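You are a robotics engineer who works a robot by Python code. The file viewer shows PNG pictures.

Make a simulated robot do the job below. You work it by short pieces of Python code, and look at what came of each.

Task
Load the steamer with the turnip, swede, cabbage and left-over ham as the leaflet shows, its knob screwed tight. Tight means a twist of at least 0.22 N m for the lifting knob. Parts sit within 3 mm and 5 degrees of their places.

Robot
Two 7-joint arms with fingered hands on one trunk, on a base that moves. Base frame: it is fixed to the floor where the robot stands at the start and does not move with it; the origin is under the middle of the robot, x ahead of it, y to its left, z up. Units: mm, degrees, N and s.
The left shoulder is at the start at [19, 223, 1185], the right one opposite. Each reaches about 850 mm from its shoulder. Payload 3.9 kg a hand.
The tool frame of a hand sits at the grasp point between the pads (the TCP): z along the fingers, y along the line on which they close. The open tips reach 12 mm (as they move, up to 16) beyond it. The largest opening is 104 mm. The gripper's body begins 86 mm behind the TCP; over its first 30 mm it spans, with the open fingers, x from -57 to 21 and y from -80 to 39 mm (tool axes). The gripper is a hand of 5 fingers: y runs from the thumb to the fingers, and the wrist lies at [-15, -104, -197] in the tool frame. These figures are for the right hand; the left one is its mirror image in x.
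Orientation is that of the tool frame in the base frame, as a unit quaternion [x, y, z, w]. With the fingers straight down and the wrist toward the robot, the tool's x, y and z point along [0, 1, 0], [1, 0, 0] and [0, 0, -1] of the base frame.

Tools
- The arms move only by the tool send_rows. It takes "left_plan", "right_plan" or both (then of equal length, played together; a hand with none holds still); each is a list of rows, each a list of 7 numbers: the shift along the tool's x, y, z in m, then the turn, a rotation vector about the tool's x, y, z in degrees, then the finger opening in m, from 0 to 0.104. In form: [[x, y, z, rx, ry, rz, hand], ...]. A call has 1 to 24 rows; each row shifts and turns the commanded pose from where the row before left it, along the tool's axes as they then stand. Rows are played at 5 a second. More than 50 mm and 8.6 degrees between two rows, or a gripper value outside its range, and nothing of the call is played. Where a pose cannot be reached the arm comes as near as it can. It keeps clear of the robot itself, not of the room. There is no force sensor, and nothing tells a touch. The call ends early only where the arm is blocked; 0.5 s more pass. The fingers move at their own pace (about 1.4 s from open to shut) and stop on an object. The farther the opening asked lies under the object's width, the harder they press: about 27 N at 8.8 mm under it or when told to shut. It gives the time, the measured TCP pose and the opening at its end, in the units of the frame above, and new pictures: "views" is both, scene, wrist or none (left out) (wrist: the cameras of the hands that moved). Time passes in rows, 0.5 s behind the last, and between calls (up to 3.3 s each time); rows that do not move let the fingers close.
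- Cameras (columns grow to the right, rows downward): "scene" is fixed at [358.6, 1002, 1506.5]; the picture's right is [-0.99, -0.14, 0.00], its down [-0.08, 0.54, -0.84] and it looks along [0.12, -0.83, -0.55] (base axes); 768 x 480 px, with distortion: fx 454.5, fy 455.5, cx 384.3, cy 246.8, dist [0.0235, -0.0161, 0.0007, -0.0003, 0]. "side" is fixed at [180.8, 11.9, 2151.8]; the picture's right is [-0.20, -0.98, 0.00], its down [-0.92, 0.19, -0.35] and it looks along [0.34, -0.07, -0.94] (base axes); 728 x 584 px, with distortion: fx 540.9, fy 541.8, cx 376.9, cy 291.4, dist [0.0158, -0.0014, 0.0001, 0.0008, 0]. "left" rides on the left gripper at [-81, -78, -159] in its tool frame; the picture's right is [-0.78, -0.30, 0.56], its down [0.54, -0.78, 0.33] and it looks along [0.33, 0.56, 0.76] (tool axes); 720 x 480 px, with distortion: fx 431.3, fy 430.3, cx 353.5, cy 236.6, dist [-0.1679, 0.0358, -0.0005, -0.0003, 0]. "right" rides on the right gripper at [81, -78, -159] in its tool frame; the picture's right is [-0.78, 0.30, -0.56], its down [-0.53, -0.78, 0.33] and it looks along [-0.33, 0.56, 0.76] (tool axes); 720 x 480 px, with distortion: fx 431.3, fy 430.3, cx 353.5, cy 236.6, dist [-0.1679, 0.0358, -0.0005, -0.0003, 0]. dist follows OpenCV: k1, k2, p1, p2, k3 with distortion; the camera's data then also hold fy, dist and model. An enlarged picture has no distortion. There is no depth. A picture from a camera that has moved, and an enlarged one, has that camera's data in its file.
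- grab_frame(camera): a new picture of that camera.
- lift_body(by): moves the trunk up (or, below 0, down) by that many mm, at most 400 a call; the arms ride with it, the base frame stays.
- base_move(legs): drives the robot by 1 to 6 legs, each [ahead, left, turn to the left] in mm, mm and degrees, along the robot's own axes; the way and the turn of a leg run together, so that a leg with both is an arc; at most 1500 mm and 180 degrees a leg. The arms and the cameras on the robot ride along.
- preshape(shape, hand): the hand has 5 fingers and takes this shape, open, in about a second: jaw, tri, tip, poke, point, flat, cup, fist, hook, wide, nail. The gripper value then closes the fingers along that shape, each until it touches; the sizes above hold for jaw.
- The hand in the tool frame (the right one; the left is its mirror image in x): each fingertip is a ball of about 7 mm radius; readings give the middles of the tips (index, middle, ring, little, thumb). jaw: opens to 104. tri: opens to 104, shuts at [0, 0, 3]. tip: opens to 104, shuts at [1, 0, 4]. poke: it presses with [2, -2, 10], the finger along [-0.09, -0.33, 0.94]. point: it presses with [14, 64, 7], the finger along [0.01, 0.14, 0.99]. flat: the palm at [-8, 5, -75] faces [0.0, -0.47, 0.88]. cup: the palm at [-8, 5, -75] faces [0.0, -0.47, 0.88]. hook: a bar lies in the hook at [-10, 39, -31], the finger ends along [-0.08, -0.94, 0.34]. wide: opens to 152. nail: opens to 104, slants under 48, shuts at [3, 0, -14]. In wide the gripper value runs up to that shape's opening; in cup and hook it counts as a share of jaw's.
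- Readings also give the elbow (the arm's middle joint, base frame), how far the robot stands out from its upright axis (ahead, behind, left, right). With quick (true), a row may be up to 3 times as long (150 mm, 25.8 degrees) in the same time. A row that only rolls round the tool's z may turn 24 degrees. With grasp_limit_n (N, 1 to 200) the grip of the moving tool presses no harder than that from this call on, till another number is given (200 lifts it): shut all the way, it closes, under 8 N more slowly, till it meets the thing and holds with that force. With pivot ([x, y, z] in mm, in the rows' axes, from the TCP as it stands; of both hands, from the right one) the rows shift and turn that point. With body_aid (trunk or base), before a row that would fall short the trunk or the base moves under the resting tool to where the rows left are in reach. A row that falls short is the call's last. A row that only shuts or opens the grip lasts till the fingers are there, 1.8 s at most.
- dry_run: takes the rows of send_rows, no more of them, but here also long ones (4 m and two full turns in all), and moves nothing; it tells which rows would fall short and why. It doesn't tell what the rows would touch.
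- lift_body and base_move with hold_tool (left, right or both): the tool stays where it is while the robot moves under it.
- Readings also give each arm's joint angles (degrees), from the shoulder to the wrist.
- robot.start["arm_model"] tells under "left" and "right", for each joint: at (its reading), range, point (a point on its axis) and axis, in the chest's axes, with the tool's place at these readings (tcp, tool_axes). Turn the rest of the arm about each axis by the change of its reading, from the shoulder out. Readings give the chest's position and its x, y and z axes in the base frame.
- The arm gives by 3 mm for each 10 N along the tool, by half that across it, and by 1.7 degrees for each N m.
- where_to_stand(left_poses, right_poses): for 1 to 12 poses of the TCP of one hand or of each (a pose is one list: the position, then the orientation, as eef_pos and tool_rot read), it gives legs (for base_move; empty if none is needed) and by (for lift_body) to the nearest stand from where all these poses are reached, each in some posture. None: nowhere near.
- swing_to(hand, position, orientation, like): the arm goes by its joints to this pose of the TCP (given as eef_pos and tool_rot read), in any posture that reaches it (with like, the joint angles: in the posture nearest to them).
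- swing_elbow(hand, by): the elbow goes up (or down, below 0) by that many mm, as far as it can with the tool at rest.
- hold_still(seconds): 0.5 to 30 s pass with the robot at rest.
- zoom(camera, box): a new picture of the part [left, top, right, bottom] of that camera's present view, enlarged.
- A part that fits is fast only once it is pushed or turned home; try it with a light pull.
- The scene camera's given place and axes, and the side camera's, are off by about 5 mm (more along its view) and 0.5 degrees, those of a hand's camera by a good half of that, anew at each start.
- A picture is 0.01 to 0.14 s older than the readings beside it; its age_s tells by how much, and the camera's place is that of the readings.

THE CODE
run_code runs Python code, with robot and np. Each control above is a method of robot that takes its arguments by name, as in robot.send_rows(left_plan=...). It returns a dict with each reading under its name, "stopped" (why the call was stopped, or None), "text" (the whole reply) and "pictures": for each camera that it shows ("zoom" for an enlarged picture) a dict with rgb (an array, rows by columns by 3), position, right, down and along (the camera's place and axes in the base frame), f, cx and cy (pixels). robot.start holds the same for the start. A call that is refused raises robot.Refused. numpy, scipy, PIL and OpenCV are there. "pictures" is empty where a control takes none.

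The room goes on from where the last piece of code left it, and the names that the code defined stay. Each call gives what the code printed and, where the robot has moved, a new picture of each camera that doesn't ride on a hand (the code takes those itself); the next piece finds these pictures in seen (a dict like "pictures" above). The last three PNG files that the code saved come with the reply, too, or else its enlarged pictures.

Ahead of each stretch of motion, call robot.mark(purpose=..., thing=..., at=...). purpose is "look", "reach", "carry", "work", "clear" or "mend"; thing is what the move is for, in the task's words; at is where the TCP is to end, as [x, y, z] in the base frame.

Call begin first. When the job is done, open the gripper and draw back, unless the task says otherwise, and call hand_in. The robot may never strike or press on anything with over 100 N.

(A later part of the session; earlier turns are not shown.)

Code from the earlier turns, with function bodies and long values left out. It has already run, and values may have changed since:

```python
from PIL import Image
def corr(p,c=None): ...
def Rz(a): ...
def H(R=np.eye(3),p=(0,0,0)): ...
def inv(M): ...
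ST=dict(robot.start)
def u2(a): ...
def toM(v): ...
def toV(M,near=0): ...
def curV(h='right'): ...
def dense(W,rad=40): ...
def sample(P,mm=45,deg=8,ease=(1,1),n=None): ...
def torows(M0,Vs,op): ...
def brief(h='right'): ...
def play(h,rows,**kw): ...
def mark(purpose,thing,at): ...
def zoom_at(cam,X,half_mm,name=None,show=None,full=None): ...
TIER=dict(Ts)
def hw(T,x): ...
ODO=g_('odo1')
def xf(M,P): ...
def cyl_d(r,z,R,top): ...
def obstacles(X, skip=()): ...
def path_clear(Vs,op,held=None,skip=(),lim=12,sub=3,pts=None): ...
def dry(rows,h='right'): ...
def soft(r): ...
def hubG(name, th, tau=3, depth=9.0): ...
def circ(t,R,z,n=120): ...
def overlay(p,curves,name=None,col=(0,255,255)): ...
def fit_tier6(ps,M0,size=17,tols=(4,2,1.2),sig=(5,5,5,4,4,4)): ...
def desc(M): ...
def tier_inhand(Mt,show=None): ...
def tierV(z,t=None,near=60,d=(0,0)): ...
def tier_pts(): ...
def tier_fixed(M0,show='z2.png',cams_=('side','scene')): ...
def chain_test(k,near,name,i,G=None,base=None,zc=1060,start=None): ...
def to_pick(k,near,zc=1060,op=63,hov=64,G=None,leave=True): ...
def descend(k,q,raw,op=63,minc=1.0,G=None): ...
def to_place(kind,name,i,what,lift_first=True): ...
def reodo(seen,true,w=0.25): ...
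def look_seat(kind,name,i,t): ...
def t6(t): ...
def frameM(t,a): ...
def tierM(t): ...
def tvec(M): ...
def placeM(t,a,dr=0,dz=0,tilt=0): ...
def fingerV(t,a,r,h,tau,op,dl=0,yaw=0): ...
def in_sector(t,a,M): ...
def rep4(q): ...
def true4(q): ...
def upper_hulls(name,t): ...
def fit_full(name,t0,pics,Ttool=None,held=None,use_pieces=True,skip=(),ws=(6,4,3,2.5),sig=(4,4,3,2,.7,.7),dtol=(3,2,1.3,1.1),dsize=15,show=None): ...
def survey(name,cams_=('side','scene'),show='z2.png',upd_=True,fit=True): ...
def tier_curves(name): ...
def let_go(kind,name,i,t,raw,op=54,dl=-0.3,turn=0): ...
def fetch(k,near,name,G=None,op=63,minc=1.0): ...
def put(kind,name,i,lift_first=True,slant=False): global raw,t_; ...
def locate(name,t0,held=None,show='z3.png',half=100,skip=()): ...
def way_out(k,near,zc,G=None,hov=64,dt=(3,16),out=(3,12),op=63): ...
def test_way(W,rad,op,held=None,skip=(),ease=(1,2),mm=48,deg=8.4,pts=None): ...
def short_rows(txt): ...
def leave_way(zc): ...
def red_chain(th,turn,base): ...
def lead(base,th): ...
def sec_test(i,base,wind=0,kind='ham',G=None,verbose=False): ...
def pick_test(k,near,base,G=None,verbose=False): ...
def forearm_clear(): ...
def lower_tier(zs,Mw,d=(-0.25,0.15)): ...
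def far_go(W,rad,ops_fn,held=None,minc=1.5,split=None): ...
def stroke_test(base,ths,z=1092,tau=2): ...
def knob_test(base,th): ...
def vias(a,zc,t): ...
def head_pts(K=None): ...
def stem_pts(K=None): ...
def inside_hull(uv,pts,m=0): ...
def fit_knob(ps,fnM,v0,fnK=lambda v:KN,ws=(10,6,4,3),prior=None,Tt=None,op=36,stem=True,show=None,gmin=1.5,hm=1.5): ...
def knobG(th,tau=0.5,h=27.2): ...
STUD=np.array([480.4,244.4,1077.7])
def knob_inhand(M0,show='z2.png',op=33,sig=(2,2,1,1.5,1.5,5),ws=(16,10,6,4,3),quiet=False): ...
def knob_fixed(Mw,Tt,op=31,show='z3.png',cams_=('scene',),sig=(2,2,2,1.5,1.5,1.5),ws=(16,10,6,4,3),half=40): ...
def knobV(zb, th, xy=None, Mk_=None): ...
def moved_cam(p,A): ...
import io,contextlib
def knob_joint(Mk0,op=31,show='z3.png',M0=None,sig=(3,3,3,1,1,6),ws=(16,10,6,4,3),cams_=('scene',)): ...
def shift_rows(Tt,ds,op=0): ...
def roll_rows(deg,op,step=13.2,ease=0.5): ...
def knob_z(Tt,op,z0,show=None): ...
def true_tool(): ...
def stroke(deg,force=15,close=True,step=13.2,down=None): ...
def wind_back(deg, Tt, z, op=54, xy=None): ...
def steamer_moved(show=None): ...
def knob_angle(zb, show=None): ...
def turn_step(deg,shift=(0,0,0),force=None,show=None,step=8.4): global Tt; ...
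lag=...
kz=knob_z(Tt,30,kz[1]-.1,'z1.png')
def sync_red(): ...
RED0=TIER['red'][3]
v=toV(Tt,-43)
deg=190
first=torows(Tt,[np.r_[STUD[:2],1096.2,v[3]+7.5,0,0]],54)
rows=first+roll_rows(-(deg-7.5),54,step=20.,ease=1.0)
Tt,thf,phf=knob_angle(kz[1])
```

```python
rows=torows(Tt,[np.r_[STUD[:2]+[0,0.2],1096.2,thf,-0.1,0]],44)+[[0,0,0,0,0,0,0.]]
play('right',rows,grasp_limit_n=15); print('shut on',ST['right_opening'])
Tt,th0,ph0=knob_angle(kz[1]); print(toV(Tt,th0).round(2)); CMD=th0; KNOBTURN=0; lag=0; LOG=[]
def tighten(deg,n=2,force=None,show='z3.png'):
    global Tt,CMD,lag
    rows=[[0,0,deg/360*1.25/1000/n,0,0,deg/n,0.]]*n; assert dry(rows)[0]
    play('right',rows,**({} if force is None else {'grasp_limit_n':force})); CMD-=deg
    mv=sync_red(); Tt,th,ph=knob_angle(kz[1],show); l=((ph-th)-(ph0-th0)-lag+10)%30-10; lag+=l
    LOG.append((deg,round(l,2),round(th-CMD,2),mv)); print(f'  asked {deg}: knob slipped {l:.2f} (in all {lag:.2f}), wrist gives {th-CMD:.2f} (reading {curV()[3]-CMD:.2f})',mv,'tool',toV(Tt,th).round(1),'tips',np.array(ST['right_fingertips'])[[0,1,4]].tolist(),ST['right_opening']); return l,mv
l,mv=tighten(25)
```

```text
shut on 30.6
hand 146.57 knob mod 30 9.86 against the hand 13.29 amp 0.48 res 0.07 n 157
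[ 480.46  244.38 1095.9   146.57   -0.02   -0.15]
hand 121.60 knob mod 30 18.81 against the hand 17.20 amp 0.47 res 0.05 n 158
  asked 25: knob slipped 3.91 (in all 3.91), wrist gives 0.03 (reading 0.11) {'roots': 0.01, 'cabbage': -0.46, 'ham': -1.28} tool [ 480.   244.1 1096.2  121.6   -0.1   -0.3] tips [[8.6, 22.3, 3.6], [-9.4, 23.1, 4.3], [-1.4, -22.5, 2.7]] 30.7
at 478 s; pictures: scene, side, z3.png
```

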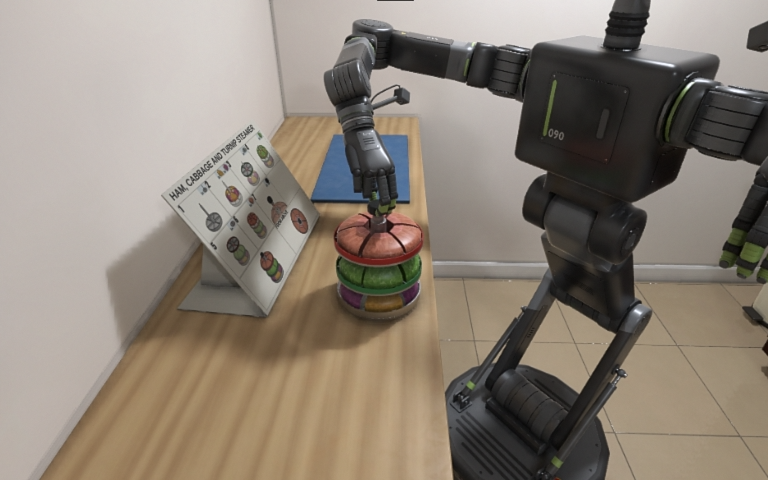

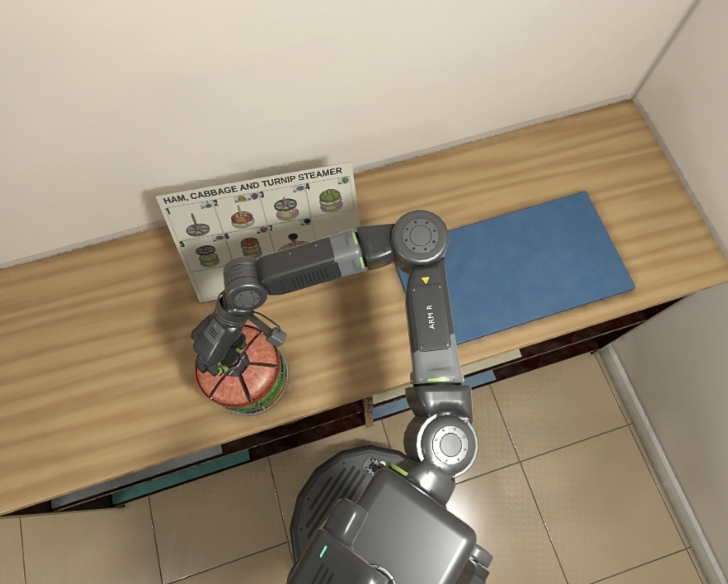

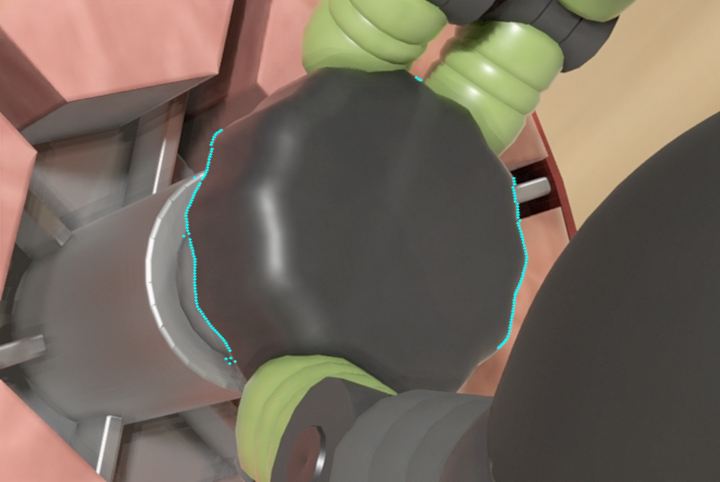

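```python
l,mv=tighten(18)
if l<9: l,mv=tighten(18)
```

```text
hand 103.91 knob mod 30 2.78 against the hand 18.86 amp 0.48 res 0.06 n 158
  asked 18: knob slipped 1.66 (in all 5.58), wrist gives 0.34 (reading 0.44) {'roots': 0.01, 'cabbage': -0.62, 'ham': -1.61} tool [ 480.   244.2 1096.1  103.9   -0.1   -0.2] tips [[8.6, 22.3, 3.6], [-9.4, 23.1, 4.3], [-1.1, -23.1, 2.0]] 30.7
hand 85.77 knob mod 30 19.41 against the hand 23.64 amp 0.45 res 0.04 n 158
  asked 18: knob slipped 4.78 (in all 10.35), wrist gives 0.20 (reading 0.30) {'roots': -0.0, 'cabbage': -0.79, 'ham': -1.94} tool [ 479.6  244.4 1096.2   85.8   -0.2   -0.3] tips [[9.5, 20.9, 4.0], [-9.4, 23.1, 4.3], [-3.1, -22.9, 2.9]] 30.6
at 480 s; pictures: scene, side, z3.png
```

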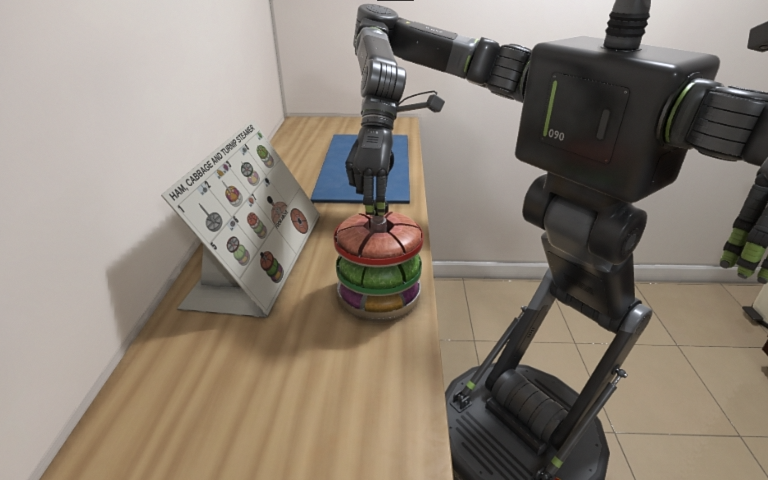

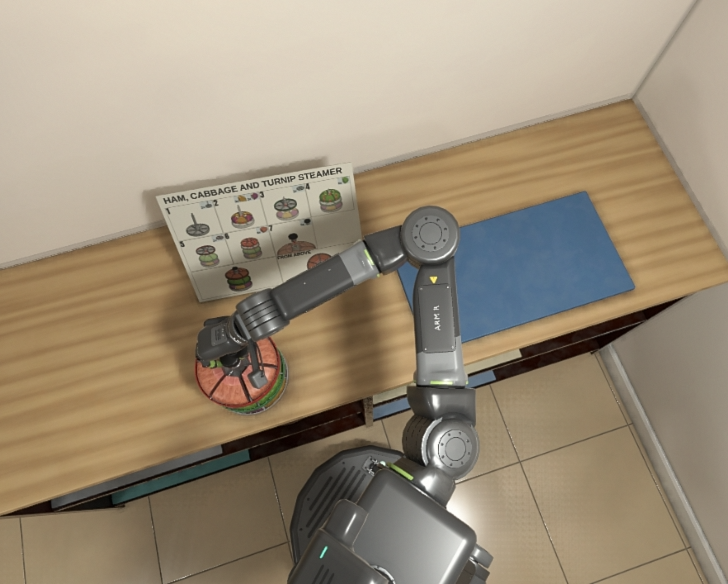

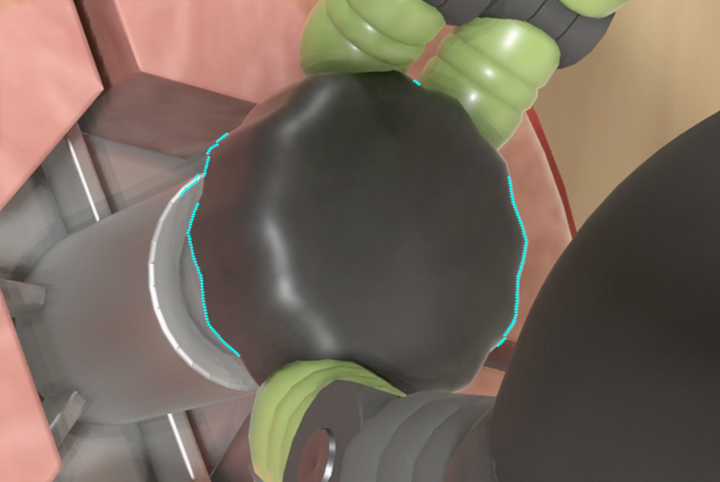

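```python
l,mv=tighten(18)
if l<11: l,mv=tighten(18)
```

```text
hand 68.35 knob mod 30 11.76 against the hand 3.40 amp 0.52 res 0.08 n 157
  asked 18: knob slipped 9.76 (in all 20.12), wrist gives 0.78 (reading 0.64) {'roots': -0.01, 'cabbage': -0.94, 'ham': -2.12} tool [ 478.9  244.6 1096.6   68.4   -0.3   -0.4] tips [[9.5, 20.9, 4.5], [-9.4, 23.1, 4.3], [-0.5, -23.1, 2.5]] 30.6
hand 50.15 knob mod 30 9.91 against the hand 19.77 amp 0.43 res 0.08 n 116
  asked 18: knob slipped 16.36 (in all 36.48), wrist gives 0.57 (reading 0.66) {'roots': -0.02, 'cabbage': -0.98, 'ham': -2.21} tool [ 477.5  247.1 1097.4   50.1   -0.7   -0.1] tips [[7.8, 20.5, 4.0], [-9.4, 23.1, 4.3], [5.8, -20.5, 2.1]] 30.7
at 482 s; pictures: scene, side, z3.png
```

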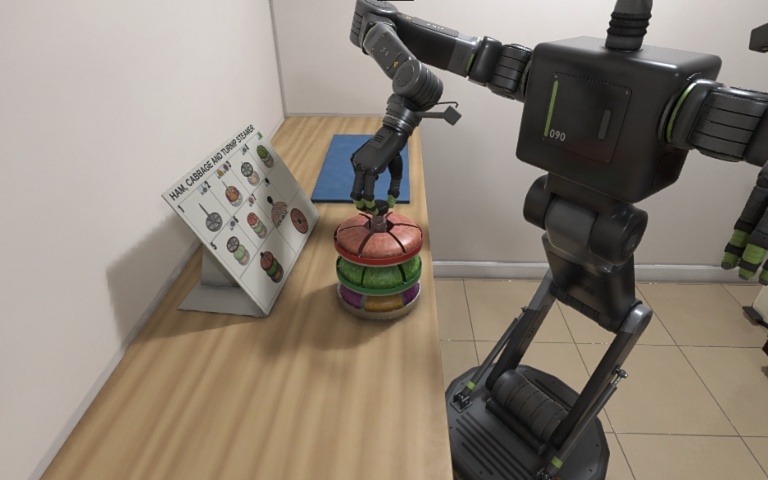

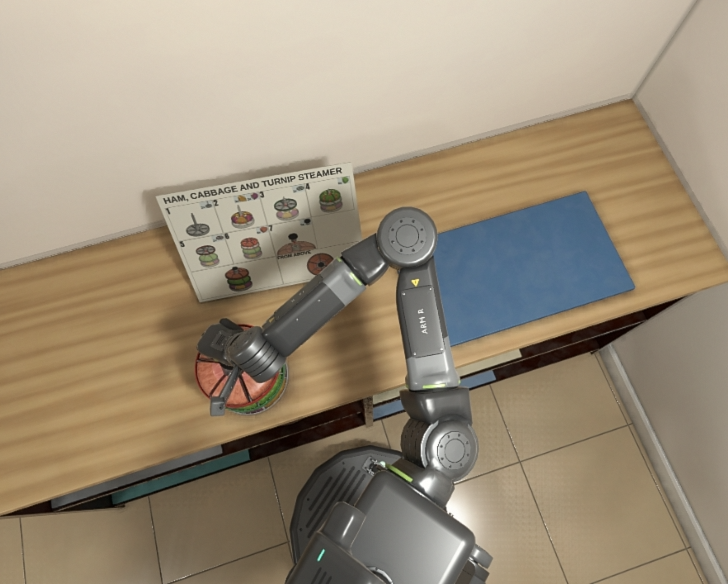

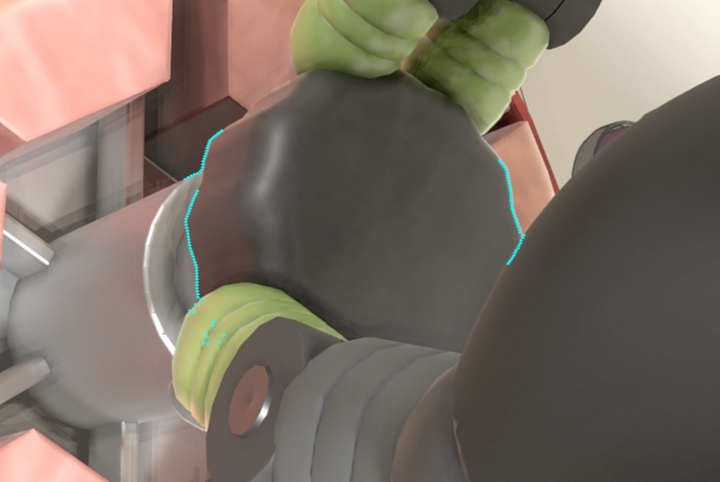

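```python
a0=[toV(true_tool(),50) for _ in range(2)]; r0=curV()
play('right',[[0,0,0,0,0,0,.052]])
mv=sync_red(); a1=[toV(true_tool(),50) for _ in range(2)]; r1=curV()
print('loaded',np.mean(a0,0).round(2),'free',np.mean(a1,0).round(2),'readings',r0.round(2),r1.round(2),mv)
Tt,thf,phf=knob_angle(kz[1],'z3.png'); kz=knob_z(Tt,52,kz[1]-.1,'z1.png')
```

```text
loaded [ 477.54  247.05 1097.43   50.15   -0.72   -0.1 ] free [ 481.17  243.51 1096.16   49.48   -0.46   -0.29] readings [ 478.1   245.8  1097.7    50.23   -0.47    0.05] [ 481.5   243.5  1095.9    49.65   -0.44   -0.2 ] {'roots': -0.03, 'cabbage': -0.81, 'ham': -1.84}
hand 49.48 knob mod 30 10.64 against the hand 21.16 amp 0.43 res 0.05 n 156
knob bottom z 1065.43 gap -0.47 x off -0.04 yaw mod 30 10.9 0.4 [108, 60]
at 483 s; pictures: scene, side, z3.png, z1.png
```

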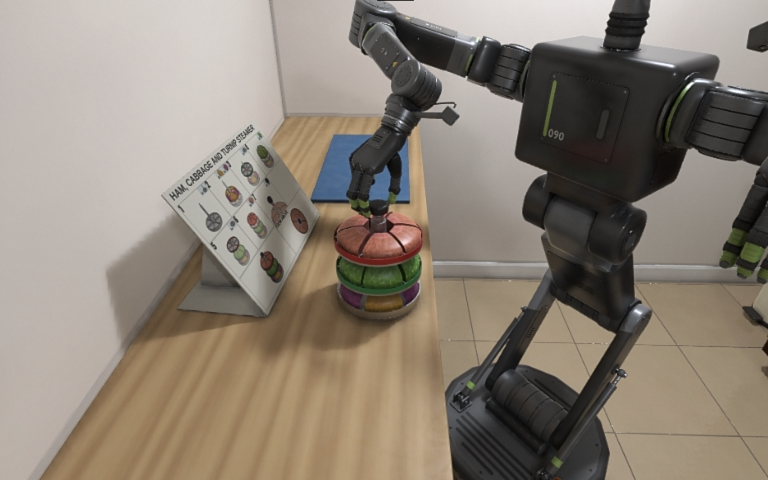

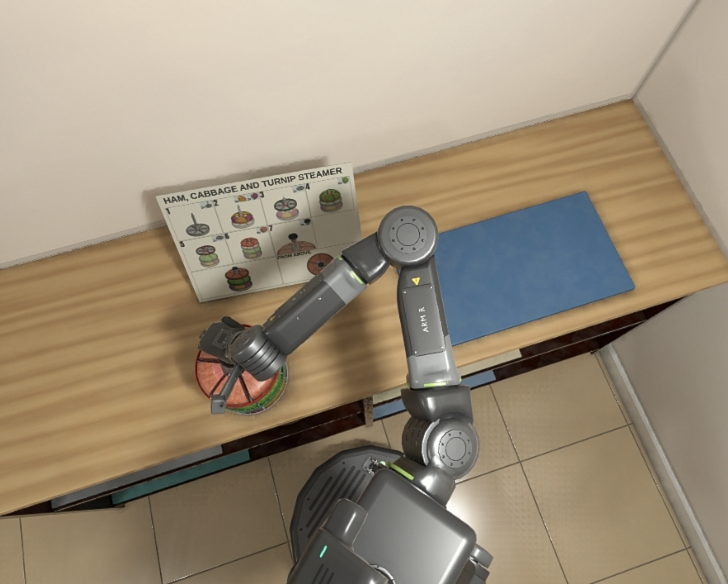

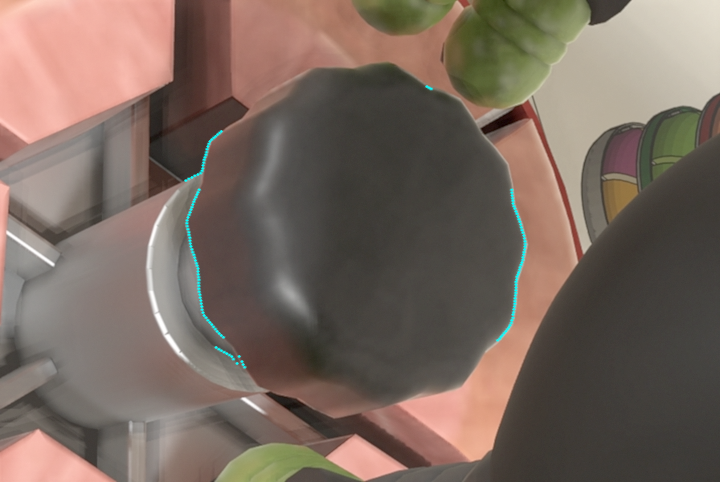

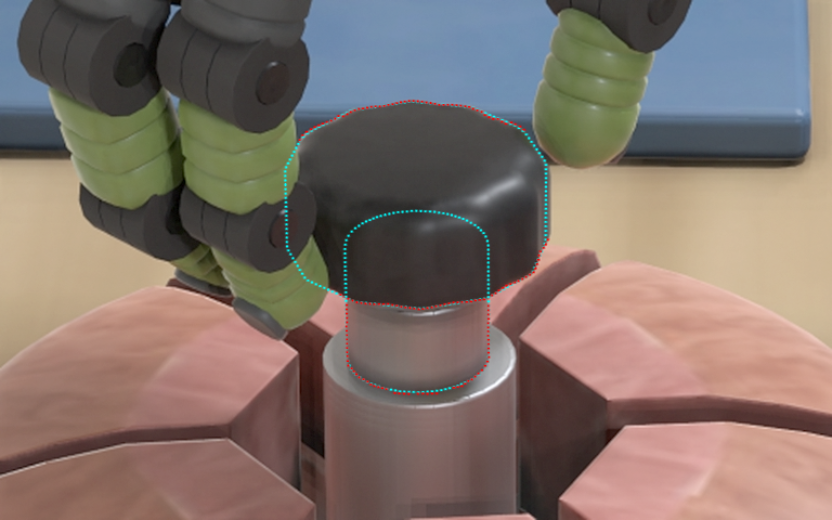

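```python
rows=torows(Tt,[np.r_[STUD[:2],1096.0,thf+2,-0.1,0]],44)+[[0,0,0,0,0,0,0.]]
play('right',rows,grasp_limit_n=27); print('shut on',ST['right_opening'])
Tt,th0,ph0=knob_angle(kz[1]); print(toV(Tt,th0).round(2)); CMD=th0; lag=0; phs=ph0
l,mv=tighten(20,n=2)
a0=toV(true_tool(),30); r0=curV()
play('right',[[0,0,0,0,0,0,.052]])
mv=sync_red(); a1=toV(true_tool(),30); r1=curV()
print('loaded',a0.round(2),'free',a1.round(2),'readings',r0.round(2),r1.round(2),mv)
Tt,thf,phf=knob_angle(kz[1],'z2.png'); print('knob went on by',round((phs-phf)%30,1)); kz=knob_z(Tt,52,kz[1]-.1,'z1.png')
```

```text
shut on 33.0
hand 51.49 knob mod 30 10.75 against the hand 19.26 amp 0.44 res 0.08 n 155
[ 480.26  244.46 1095.63   51.49   -0.05   -0.02]
hand 32.20 knob mod 30 9.89 against the hand 7.69 amp 0.45 res 0.05 n 155
  asked 20: knob slipped 18.43 (in all 18.43), wrist gives 0.71 (reading 0.77) {'roots': -0.03, 'cabbage': -1.01, 'ham': -2.23} tool [ 478.7  246.7 1096.2   32.2   -0.1   -0.2] tips [[9.6, 20.4, 3.3], [-8.9, 22.7, 3.9], [-8.1, -22.2, 2.5]] 25.4
loaded [ 478.71  246.72 1096.15   32.21   -0.13   -0.23] free [ 480.42  244.05 1095.51   31.62   -0.09   -0.36] readings [ 479.3   244.5  1095.3    32.26   -0.05    0.16] [ 481.2   242.   1095.5    31.85    0.04   -0.16] {'roots': -0.05, 'cabbage': -0.86, 'ham': -1.9}
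hand 31.62 knob mod 30 10.55 against the hand 8.92 amp 0.46 res 0.06 n 157
knob went on by 0.2
knob bottom z 1065.45 gap -0.45 x off -0.06 yaw mod 30 10.7 0.42 [138, 63]
at 487 s; pictures: scene, side, z3.png, z2.png, z1.png
```

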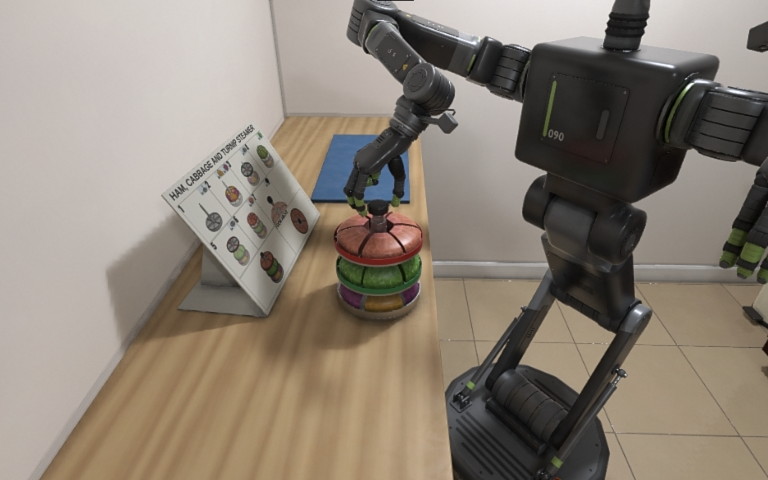

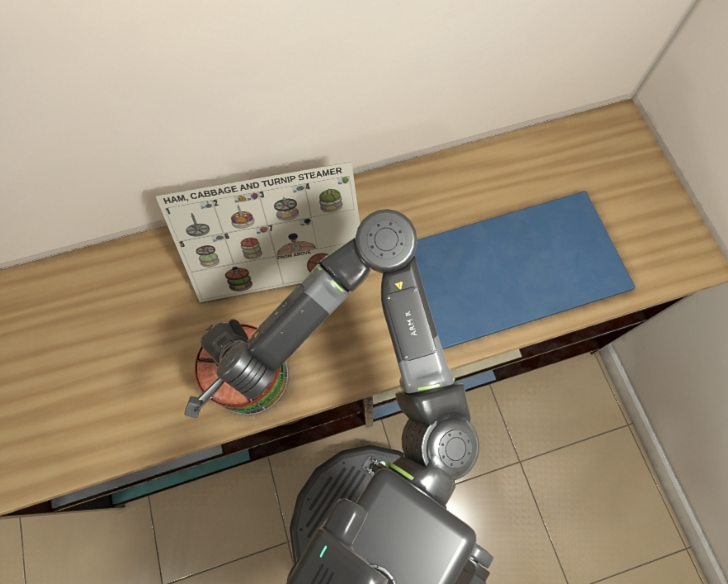

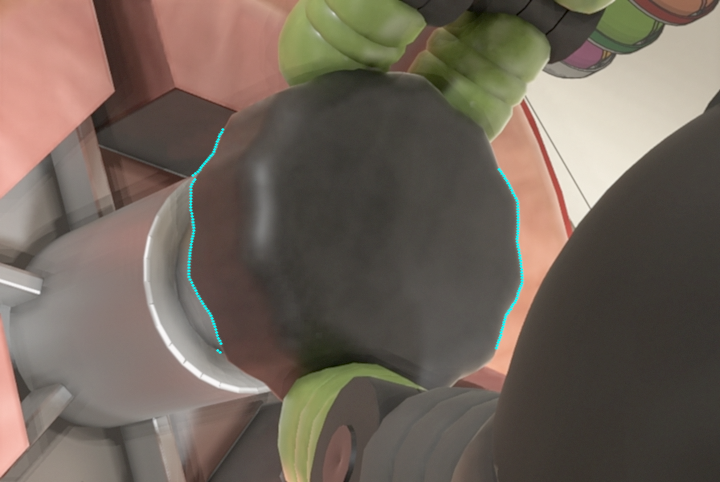

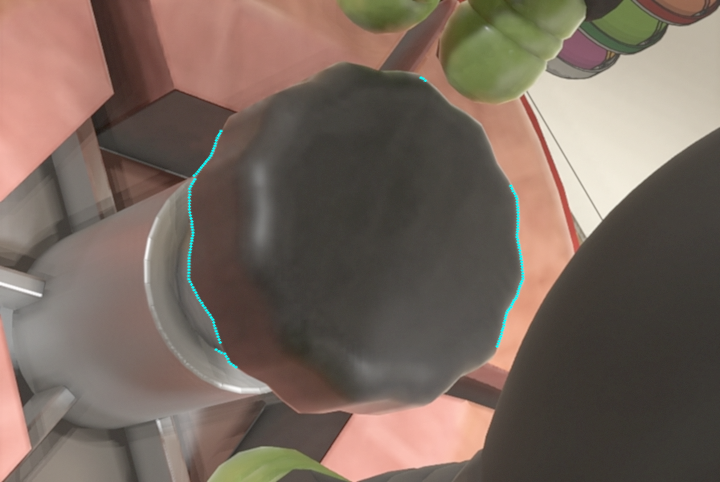

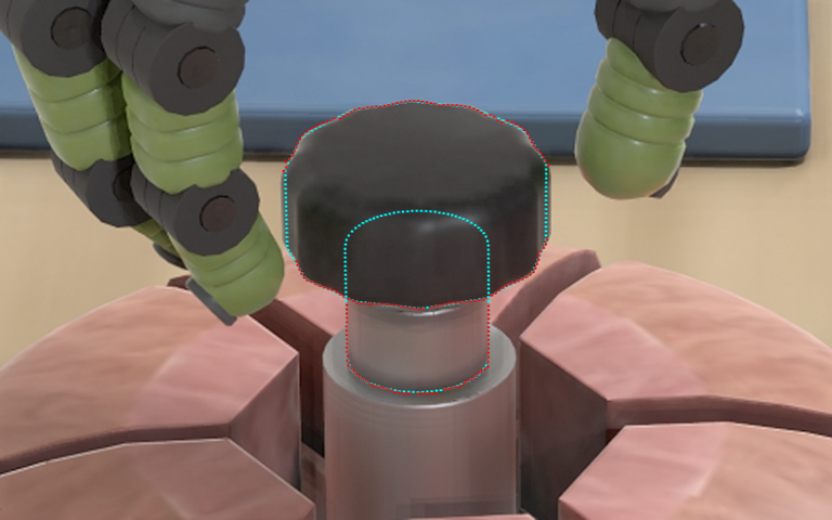

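```python
survey('red',show='z3.png',fit=False,upd_=False)
_obst=obstacles
def obstacles(X,skip=()):
    d=_obst(X,skip); r=np.linalg.norm(X[:,:2]-STUD[:2],axis=1); d['knob']=cyl_d(r,X[:,2],20,1100.4)
    # the dishes as they are: thin, not solid down to the table
    return d
tT=t6(TIER['red']); a=33.; op=54
def rimV(r,da=0,h=4.5,tau=36): return fingerV(tT,a+da,r,h,tau,op)
c=toV(Tt,32); Wt=[c+[0,0,14,0,4,0],np.r_[c[:2]+22*u2(a)[:2],c[2]+24,a,18,0],rimV(101,h=50),rimV(101,h=14),rimV(97.5)]
Vs=sample(dense([c]+Wt,[8,15,20,8]),22,8,(1,1)); 
def clear_true(Vs,op):
    keep=ODO.copy(); ODO[:]=0
    try: return path_clear(Vs,op)
    finally: ODO[:]=keep
print(len(Vs),clear_true([c]+list(Vs),53),clear_true([rimV(92),rimV(92,3.5)],53)); rows=torows(Tt,list(Vs)+[rimV(92),rimV(92,4)],op); print(dry(rows)[1][:200])
```

```text
red 0 off [-1.1 -1.8 -0.2] middle 2.1 worst corner 2.2 against the base 3.5 0.44 93
red 1 off [ 0.5  1.4 -0.8] middle 1.5 worst corner 1.9 against the base 0.9 0.32 135
red 2 off [ 1.2 -0.  -1.4] middle 1.2 worst corner 2.2 against the base 2.7 0.21 104
red 3 off [-0.1  0.7 -0.3] middle 0.7 worst corner 0.9 against the base 1.6 0.2 83
red 4 off [ 0.7 -0.4  0.3] middle 0.8 worst corner 0.9 against the base 2.7 0.23 25
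red 5 off [-0.6 -0.4 -0.6] middle 0.7 worst corner 1.1 against the base 2.4 0.35 93
8 {'knob': (6.8, 'index', 0.0), 'dish_red': (2.7, 'index', 8.0), 'red0': (7.8, 'thumb', 8.0), 'red5': (10.3, 'thumb', 8.0)} {'dish_red': (-2.8, 'index', 1.0), 'red5': (8.5, 'thumb', 0.0), 'red0': (4.3, 'index', 1.0), 'knob': (8.4, 'nail', 0.7)}
every row is in reach
right fingertips at the last pose, as now bent (base frame): [[547.0, 306.0, 1027.0], [559.0, 292.0, 1026.0], [570.0, 280.0, 1098.0], [580.0, 273.0, 1104.0], [510.0, 266.0, 1067.
at 487 s; pictures: scene, side, z3.png
```

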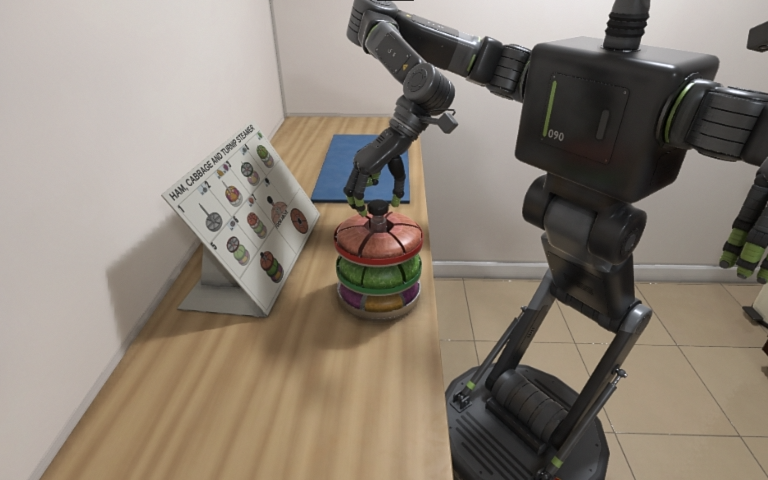

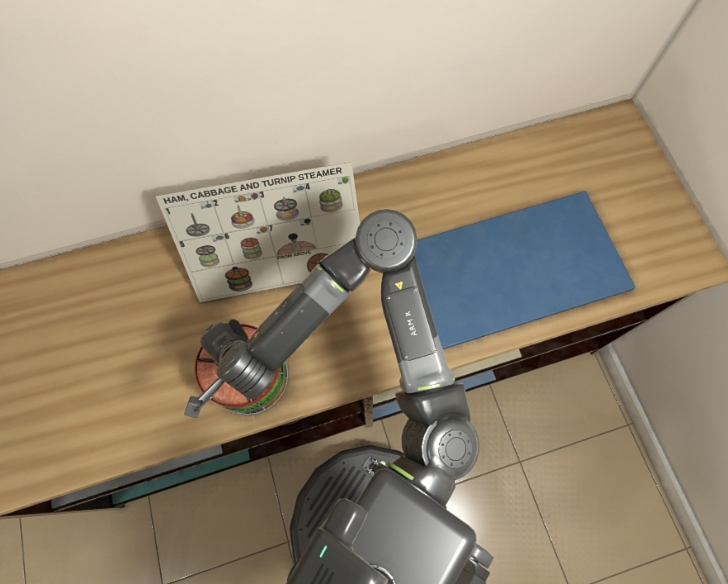

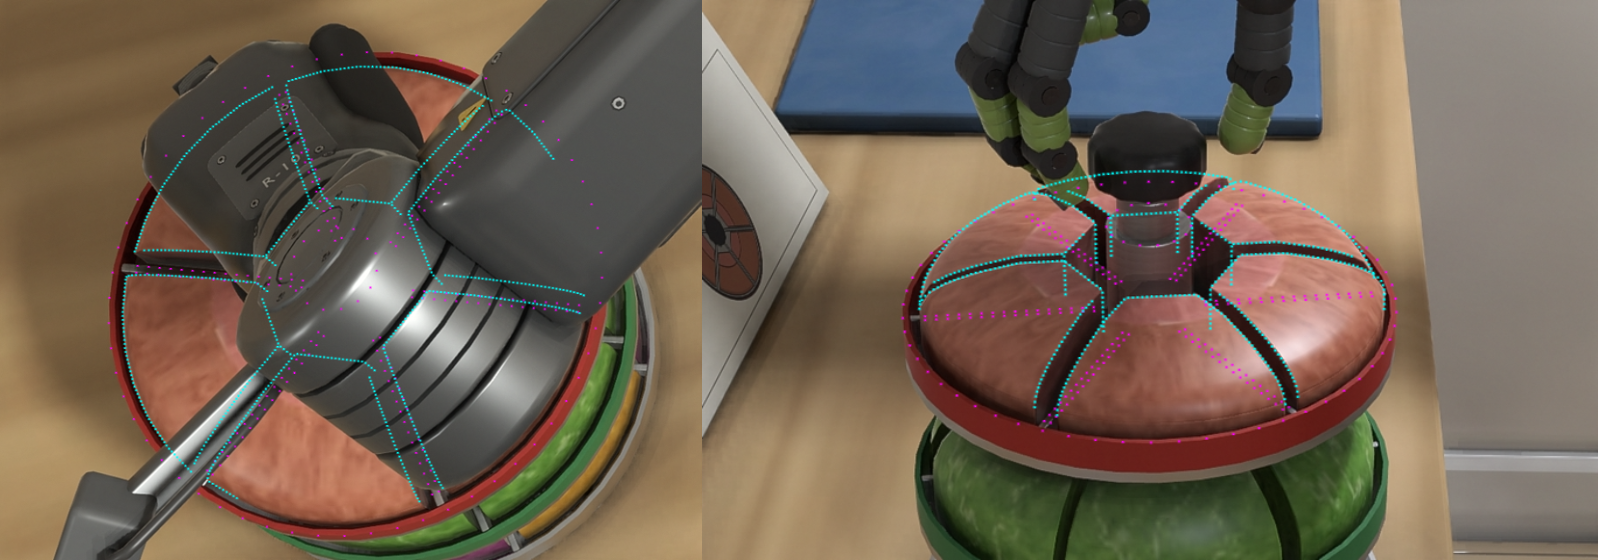

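```python
mark('mend','red tier',rimV(92.5,2.5))
Wt[-1]=rimV(98.5); Vs=sample(dense([c]+Wt,[8,15,20,8]),18,7,(1,2)); print(len(Vs),clear_true([c]+list(Vs),53))
play('right',torows(Tt,Vs,op)); brief()
Tt=true_tool(); tips=xf(inv(frameM(tT,a))@Tt,np.array(ST['right_fingertips'])[[0,1,4]]); print('tips r,l,z',tips.round(1).tolist(),'radius',np.linalg.norm(tips[:,:2],axis=1).round(1),(toV(Tt,a)-rimV(98.5)).round(1))
p=corr(zoom_at('scene',hw(frameM(tT,a),[85,0,15]),55)); Image.fromarray(p['rgb']).save('z1.png'); print(sync_red())
```

```text
10 {'knob': (6.7, 'thumb', 1.3), 'dish_red': (3.7, 'index', 10.0), 'red5': (10.7, 'thumb', 10.0), 'red0': (7.8, 'thumb', 10.0)}
t=490.6 right V [ 542.6  284.  1049.6   33.1   36.1    0.1] open 54.0 q [101, 31, -107, 75, 101, -81, 54] elbow [541.0, -11.0, 1314.0] stopped None
tips r,l,z [[98.2, 9.9, 5.7], [98.0, -7.7, 5.9], [41.9, 1.5, 46.6]] radius [98.7 98.3 41.9] [-1.3  0.4  0.1  0.   0.1  0. ]
{'roots': -0.04, 'cabbage': -0.87, 'ham': -1.91}
at 491 s; pictures: scene, side, z1.png
```

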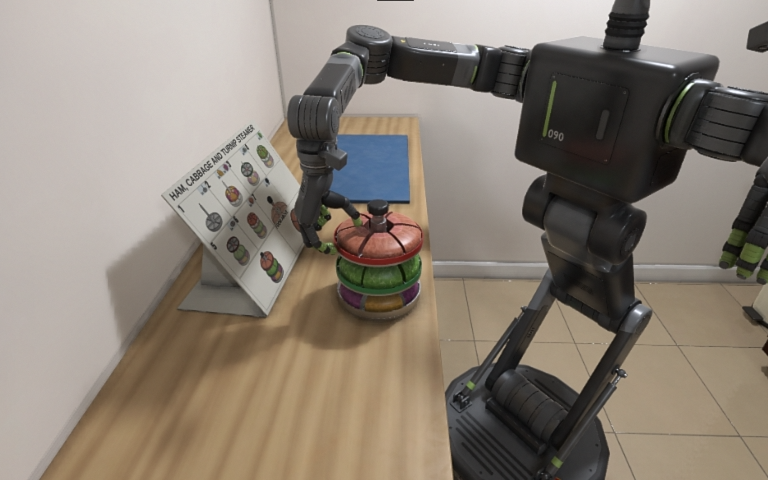

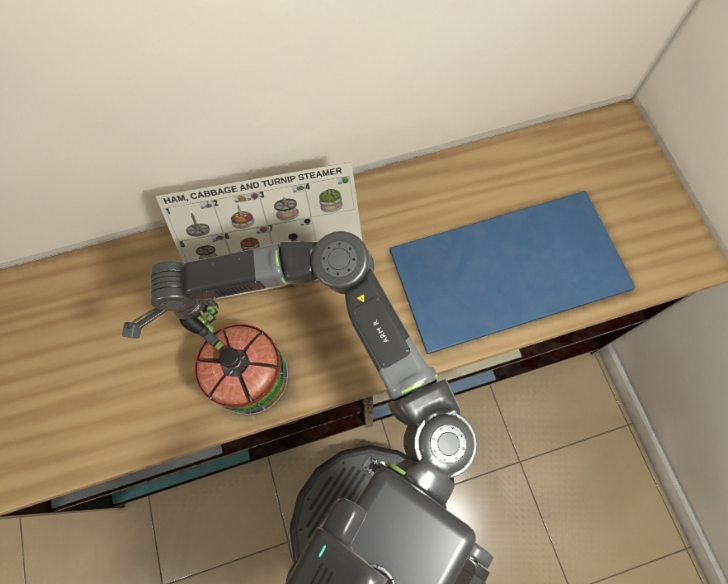

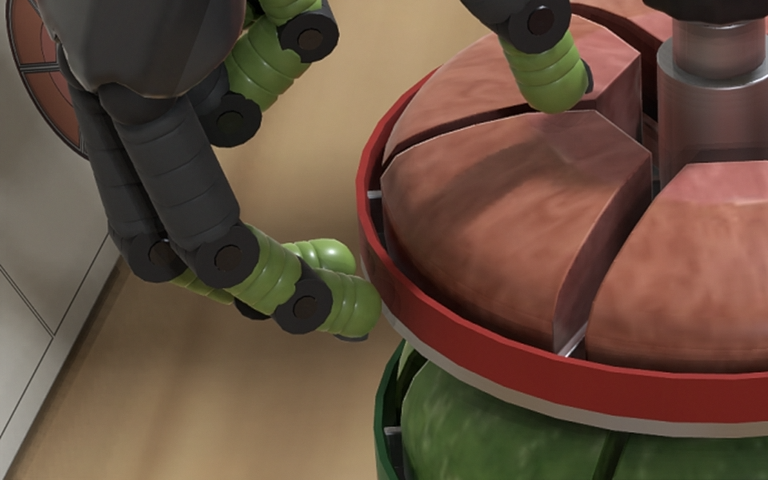

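```python
def about_post(T,deg): return H(np.eye(3),np.r_[STUD[:2],0])@H(Rz(deg))@H(np.eye(3),-np.r_[STUD[:2],0])@T
T1=H(np.eye(3),-6.0*u2(a)+[0,0,-1])@Tt; T05=H(np.eye(3),-3.8*u2(a)+[0,0,-1])@Tt
Vs=[toV(T05,a),toV(T1,a),toV(T1,a)]+[toV(about_post(T1,d),a) for d in (0.8,1.6,2.4)]
play('right',torows(Tt,Vs,op)); brief()
mv=sync_red(); print(mv); Tt,th_,ph_=knob_angle(kz[1]); print('knob moved',round(ph_-phf,2))
tips=xf(inv(frameM(tT,a))@Tt,np.array(ST['right_fingertips'])[[0,1,4]]); print('radius',np.linalg.norm(tips[:,:2],axis=1).round(1),(toV(Tt,a)-Vs[-1]).round(1))
p=corr(zoom_at('scene',hw(frameM(tT,a),[85,0,15]),55)); Image.fromarray(p['rgb']).save('z1.png')
```

```text
t=492.2 right V [ 536.1  283.1 1049.9   35.2   36.1    0.2] open 54.2 q [101, 31, -108, 77, 102, -80, 53] elbow [542.0, -14.0, 1315.0] stopped None
{'roots': -0.04, 'cabbage': -0.55, 'ham': -1.75}
hand 35.17 knob mod 30 10.17 against the hand 5.00 amp 0.47 res 0.05 n 125
knob moved -0.38
radius [93.4 93.6 36.4] [ 0.6  0.   0.3 -0.2 -0.1  0.1]
at 494 s; pictures: scene, side, z1.png
```

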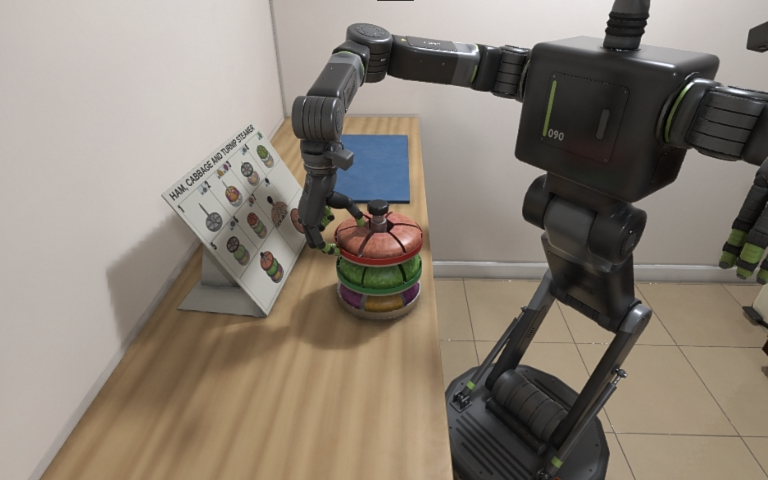

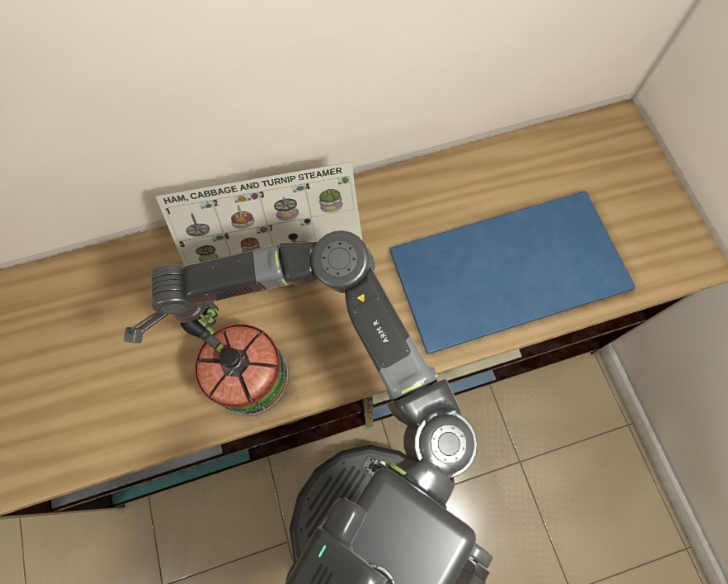

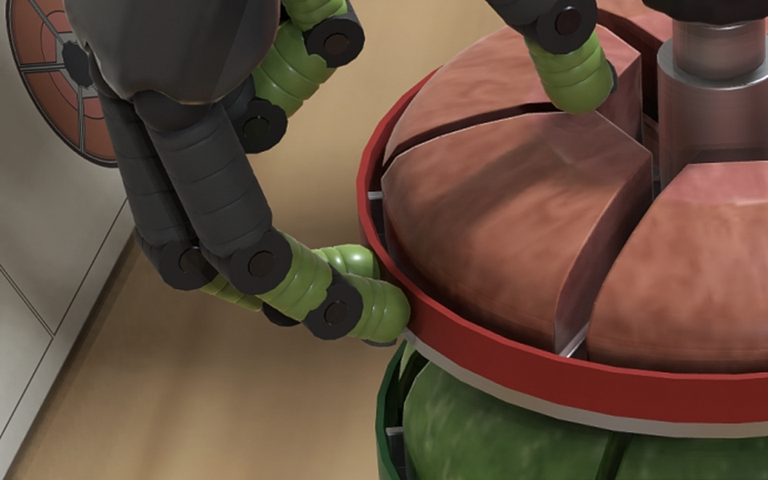

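```python
a2=a+2.4; T1=H(np.eye(3),-3.0*u2(a2))@Tt
Vs=[toV(H(np.eye(3),-1.6*u2(a2))@Tt,a),toV(T1,a)]+[toV(about_post(T1,d),a) for d in (0.8,1.6,2.4)]
print(clear_true([Vs[1],Vs[-1]],53))
play('right',torows(Tt,Vs,op)); brief()
mv=sync_red(); print(mv); Tt,th_,ph_=knob_angle(kz[1]); print('knob moved',round(ph_-phf,2))
tips=xf(inv(frameM(tT,a))@Tt,np.array(ST['right_fingertips'])[[0,1,4]]); print('radius',np.linalg.norm(tips[:,:2],axis=1).round(1),tips.round(1).tolist(),(toV(Tt,a)-Vs[-1]).round(1))
p=corr(zoom_at('scene',hw(frameM(tT,a),[85,0,15]),55)); Image.fromarray(p['rgb']).save('z1.png')
survey('red',show='z3.png',fit=False,upd_=False)
```

```text
{'hub_red': (10.7, 'nail', 1.0), 'dish_red': (-5.6, 'index', 0.0), 'red5': (9.5, 'thumb', 0.0), 'red0': (1.4, 'middle', 0.7), 'knob': (5.5, 'nail', 0.3)}
t=498.9 right V [ 533.7  284.4 1049.4   37.5   35.3    0.3] open 54.6 q [101, 31, -107, 78, 101, -80, 52] elbow [540.0, -10.0, 1315.0] stopped None
{'roots': -0.04, 'cabbage': 0.31, 'ham': -0.99}
hand 37.35 knob mod 30 10.88 against the hand 3.53 amp 0.49 res 0.05 n 125
knob moved 0.33
radius [92.4 92.5 34.7] [[90.7, 17.7, 6.1], [92.5, -0.2, 6.7], [34.4, 4.4, 47.1]] [ 1.2  1.   1.7 -0.2 -0.8 -0.1]
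red 0 off [-1.2 -1.2  0.6] middle 1.7 worst corner 2.0 against the base 2.2 0.29 131
red 1 off [ 0.4  2.2 -0.3] middle 2.2 worst corner 2.3 against the base 1.6 0.2 177
red 2 off [ 1.3  0.5 -0.8] middle 1.4 worst corner 1.8 against the base 1.8 0.17 150
red 3 off [0.4 1.4 0.1] middle 1.4 worst corner 1.5 against the base 0.5 0.19 148
red 4 off [0.6 0.3 2.5] middle 0.7 worst corner 2.6 against the base 1.1 0.13 111
red 5 off [-0.6  0.   0. ] middle 0.6 worst corner 0.7 against the base 1.4 0.22 154
at 502 s; pictures: scene, side, z1.png, z3.png
```

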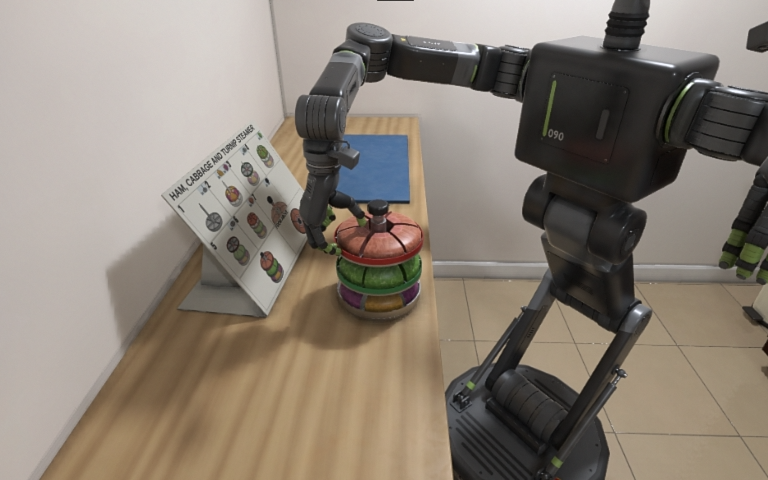

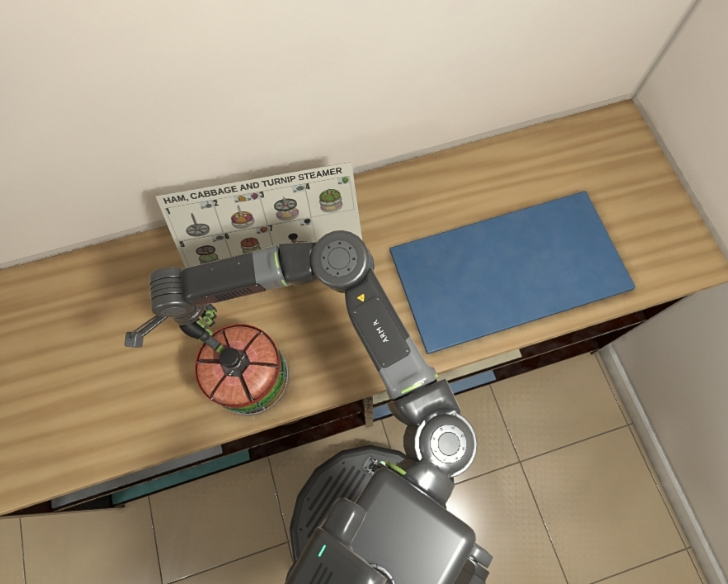

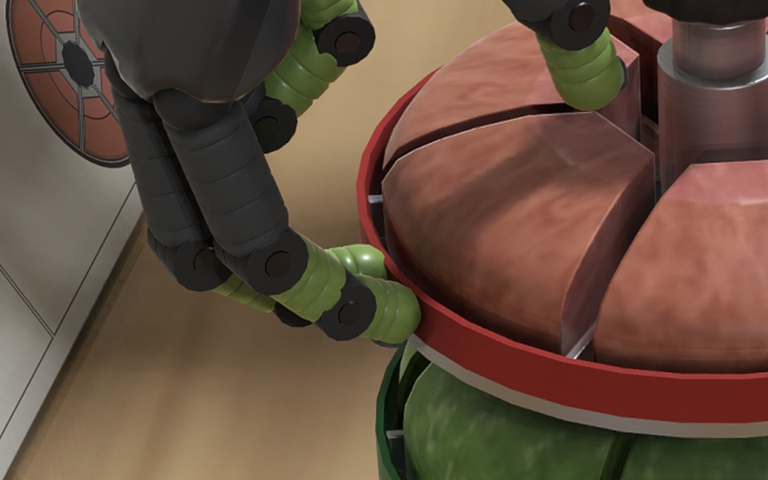

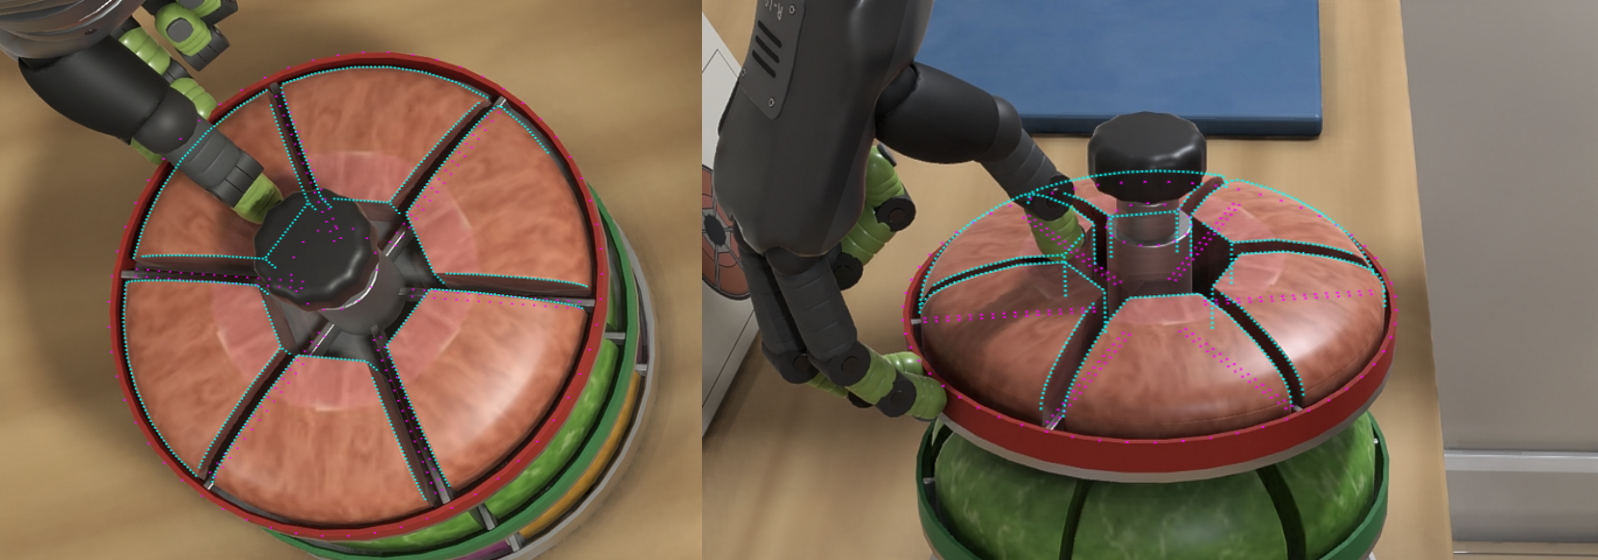

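```python
a3=a2+2.4; c=curV()
play('right',torows(toM(c),[c+np.r_[5*u2(a3),0,0,0],c+np.r_[11*u2(a3)+[0,0,4],0,0,0]],op)); brief()
mv=sync_red(); print(mv); Tt,th_,ph_=knob_angle(kz[1]); print('knob moved',round(ph_-phf,2))
survey('red',show='z3.png',fit=False,upd_=False); steamer_moved('z2.png')
```

```text
t=506.0 right V [ 539.3  291.3 1053.5   37.8   36.4    0.1] open 54.1 q [101, 29, -107, 74, 102, -81, 49] elbow [539.0, -1.0, 1313.0] stopped None
{'roots': -0.01, 'cabbage': 0.87, 'ham': 0.26}
hand 37.74 knob mod 30 11.09 against the hand 3.35 amp 0.47 res 0.05 n 125
knob moved 0.54
red 0 off [-1.3 -1.8 -0.1] middle 2.2 worst corner 2.3 against the base 1.8 0.32 131
red 1 off [ 0.4  1.5 -0.9] middle 1.6 worst corner 2.0 against the base 2.1 0.22 177
red 2 off [ 1.3 -0.1 -1.5] middle 1.3 worst corner 2.3 against the base 1.7 0.17 141
red 3 off [ 0.4  0.7 -0.6] middle 0.8 worst corner 1.2 against the base 0.7 0.17 148
red 4 off [ 0.7 -0.4  1.8] middle 0.8 worst corner 1.9 against the base 0.6 0.1 116
red 5 off [-0.6 -0.6 -0.7] middle 0.9 worst corner 1.4 against the base 1.1 0.17 159
turned since the knob was set on [('roots', -0.01), ('cabbage', 0.87), ('ham', 0.26)]
at 506 s; pictures: scene, side, z3.png, z2.png
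```

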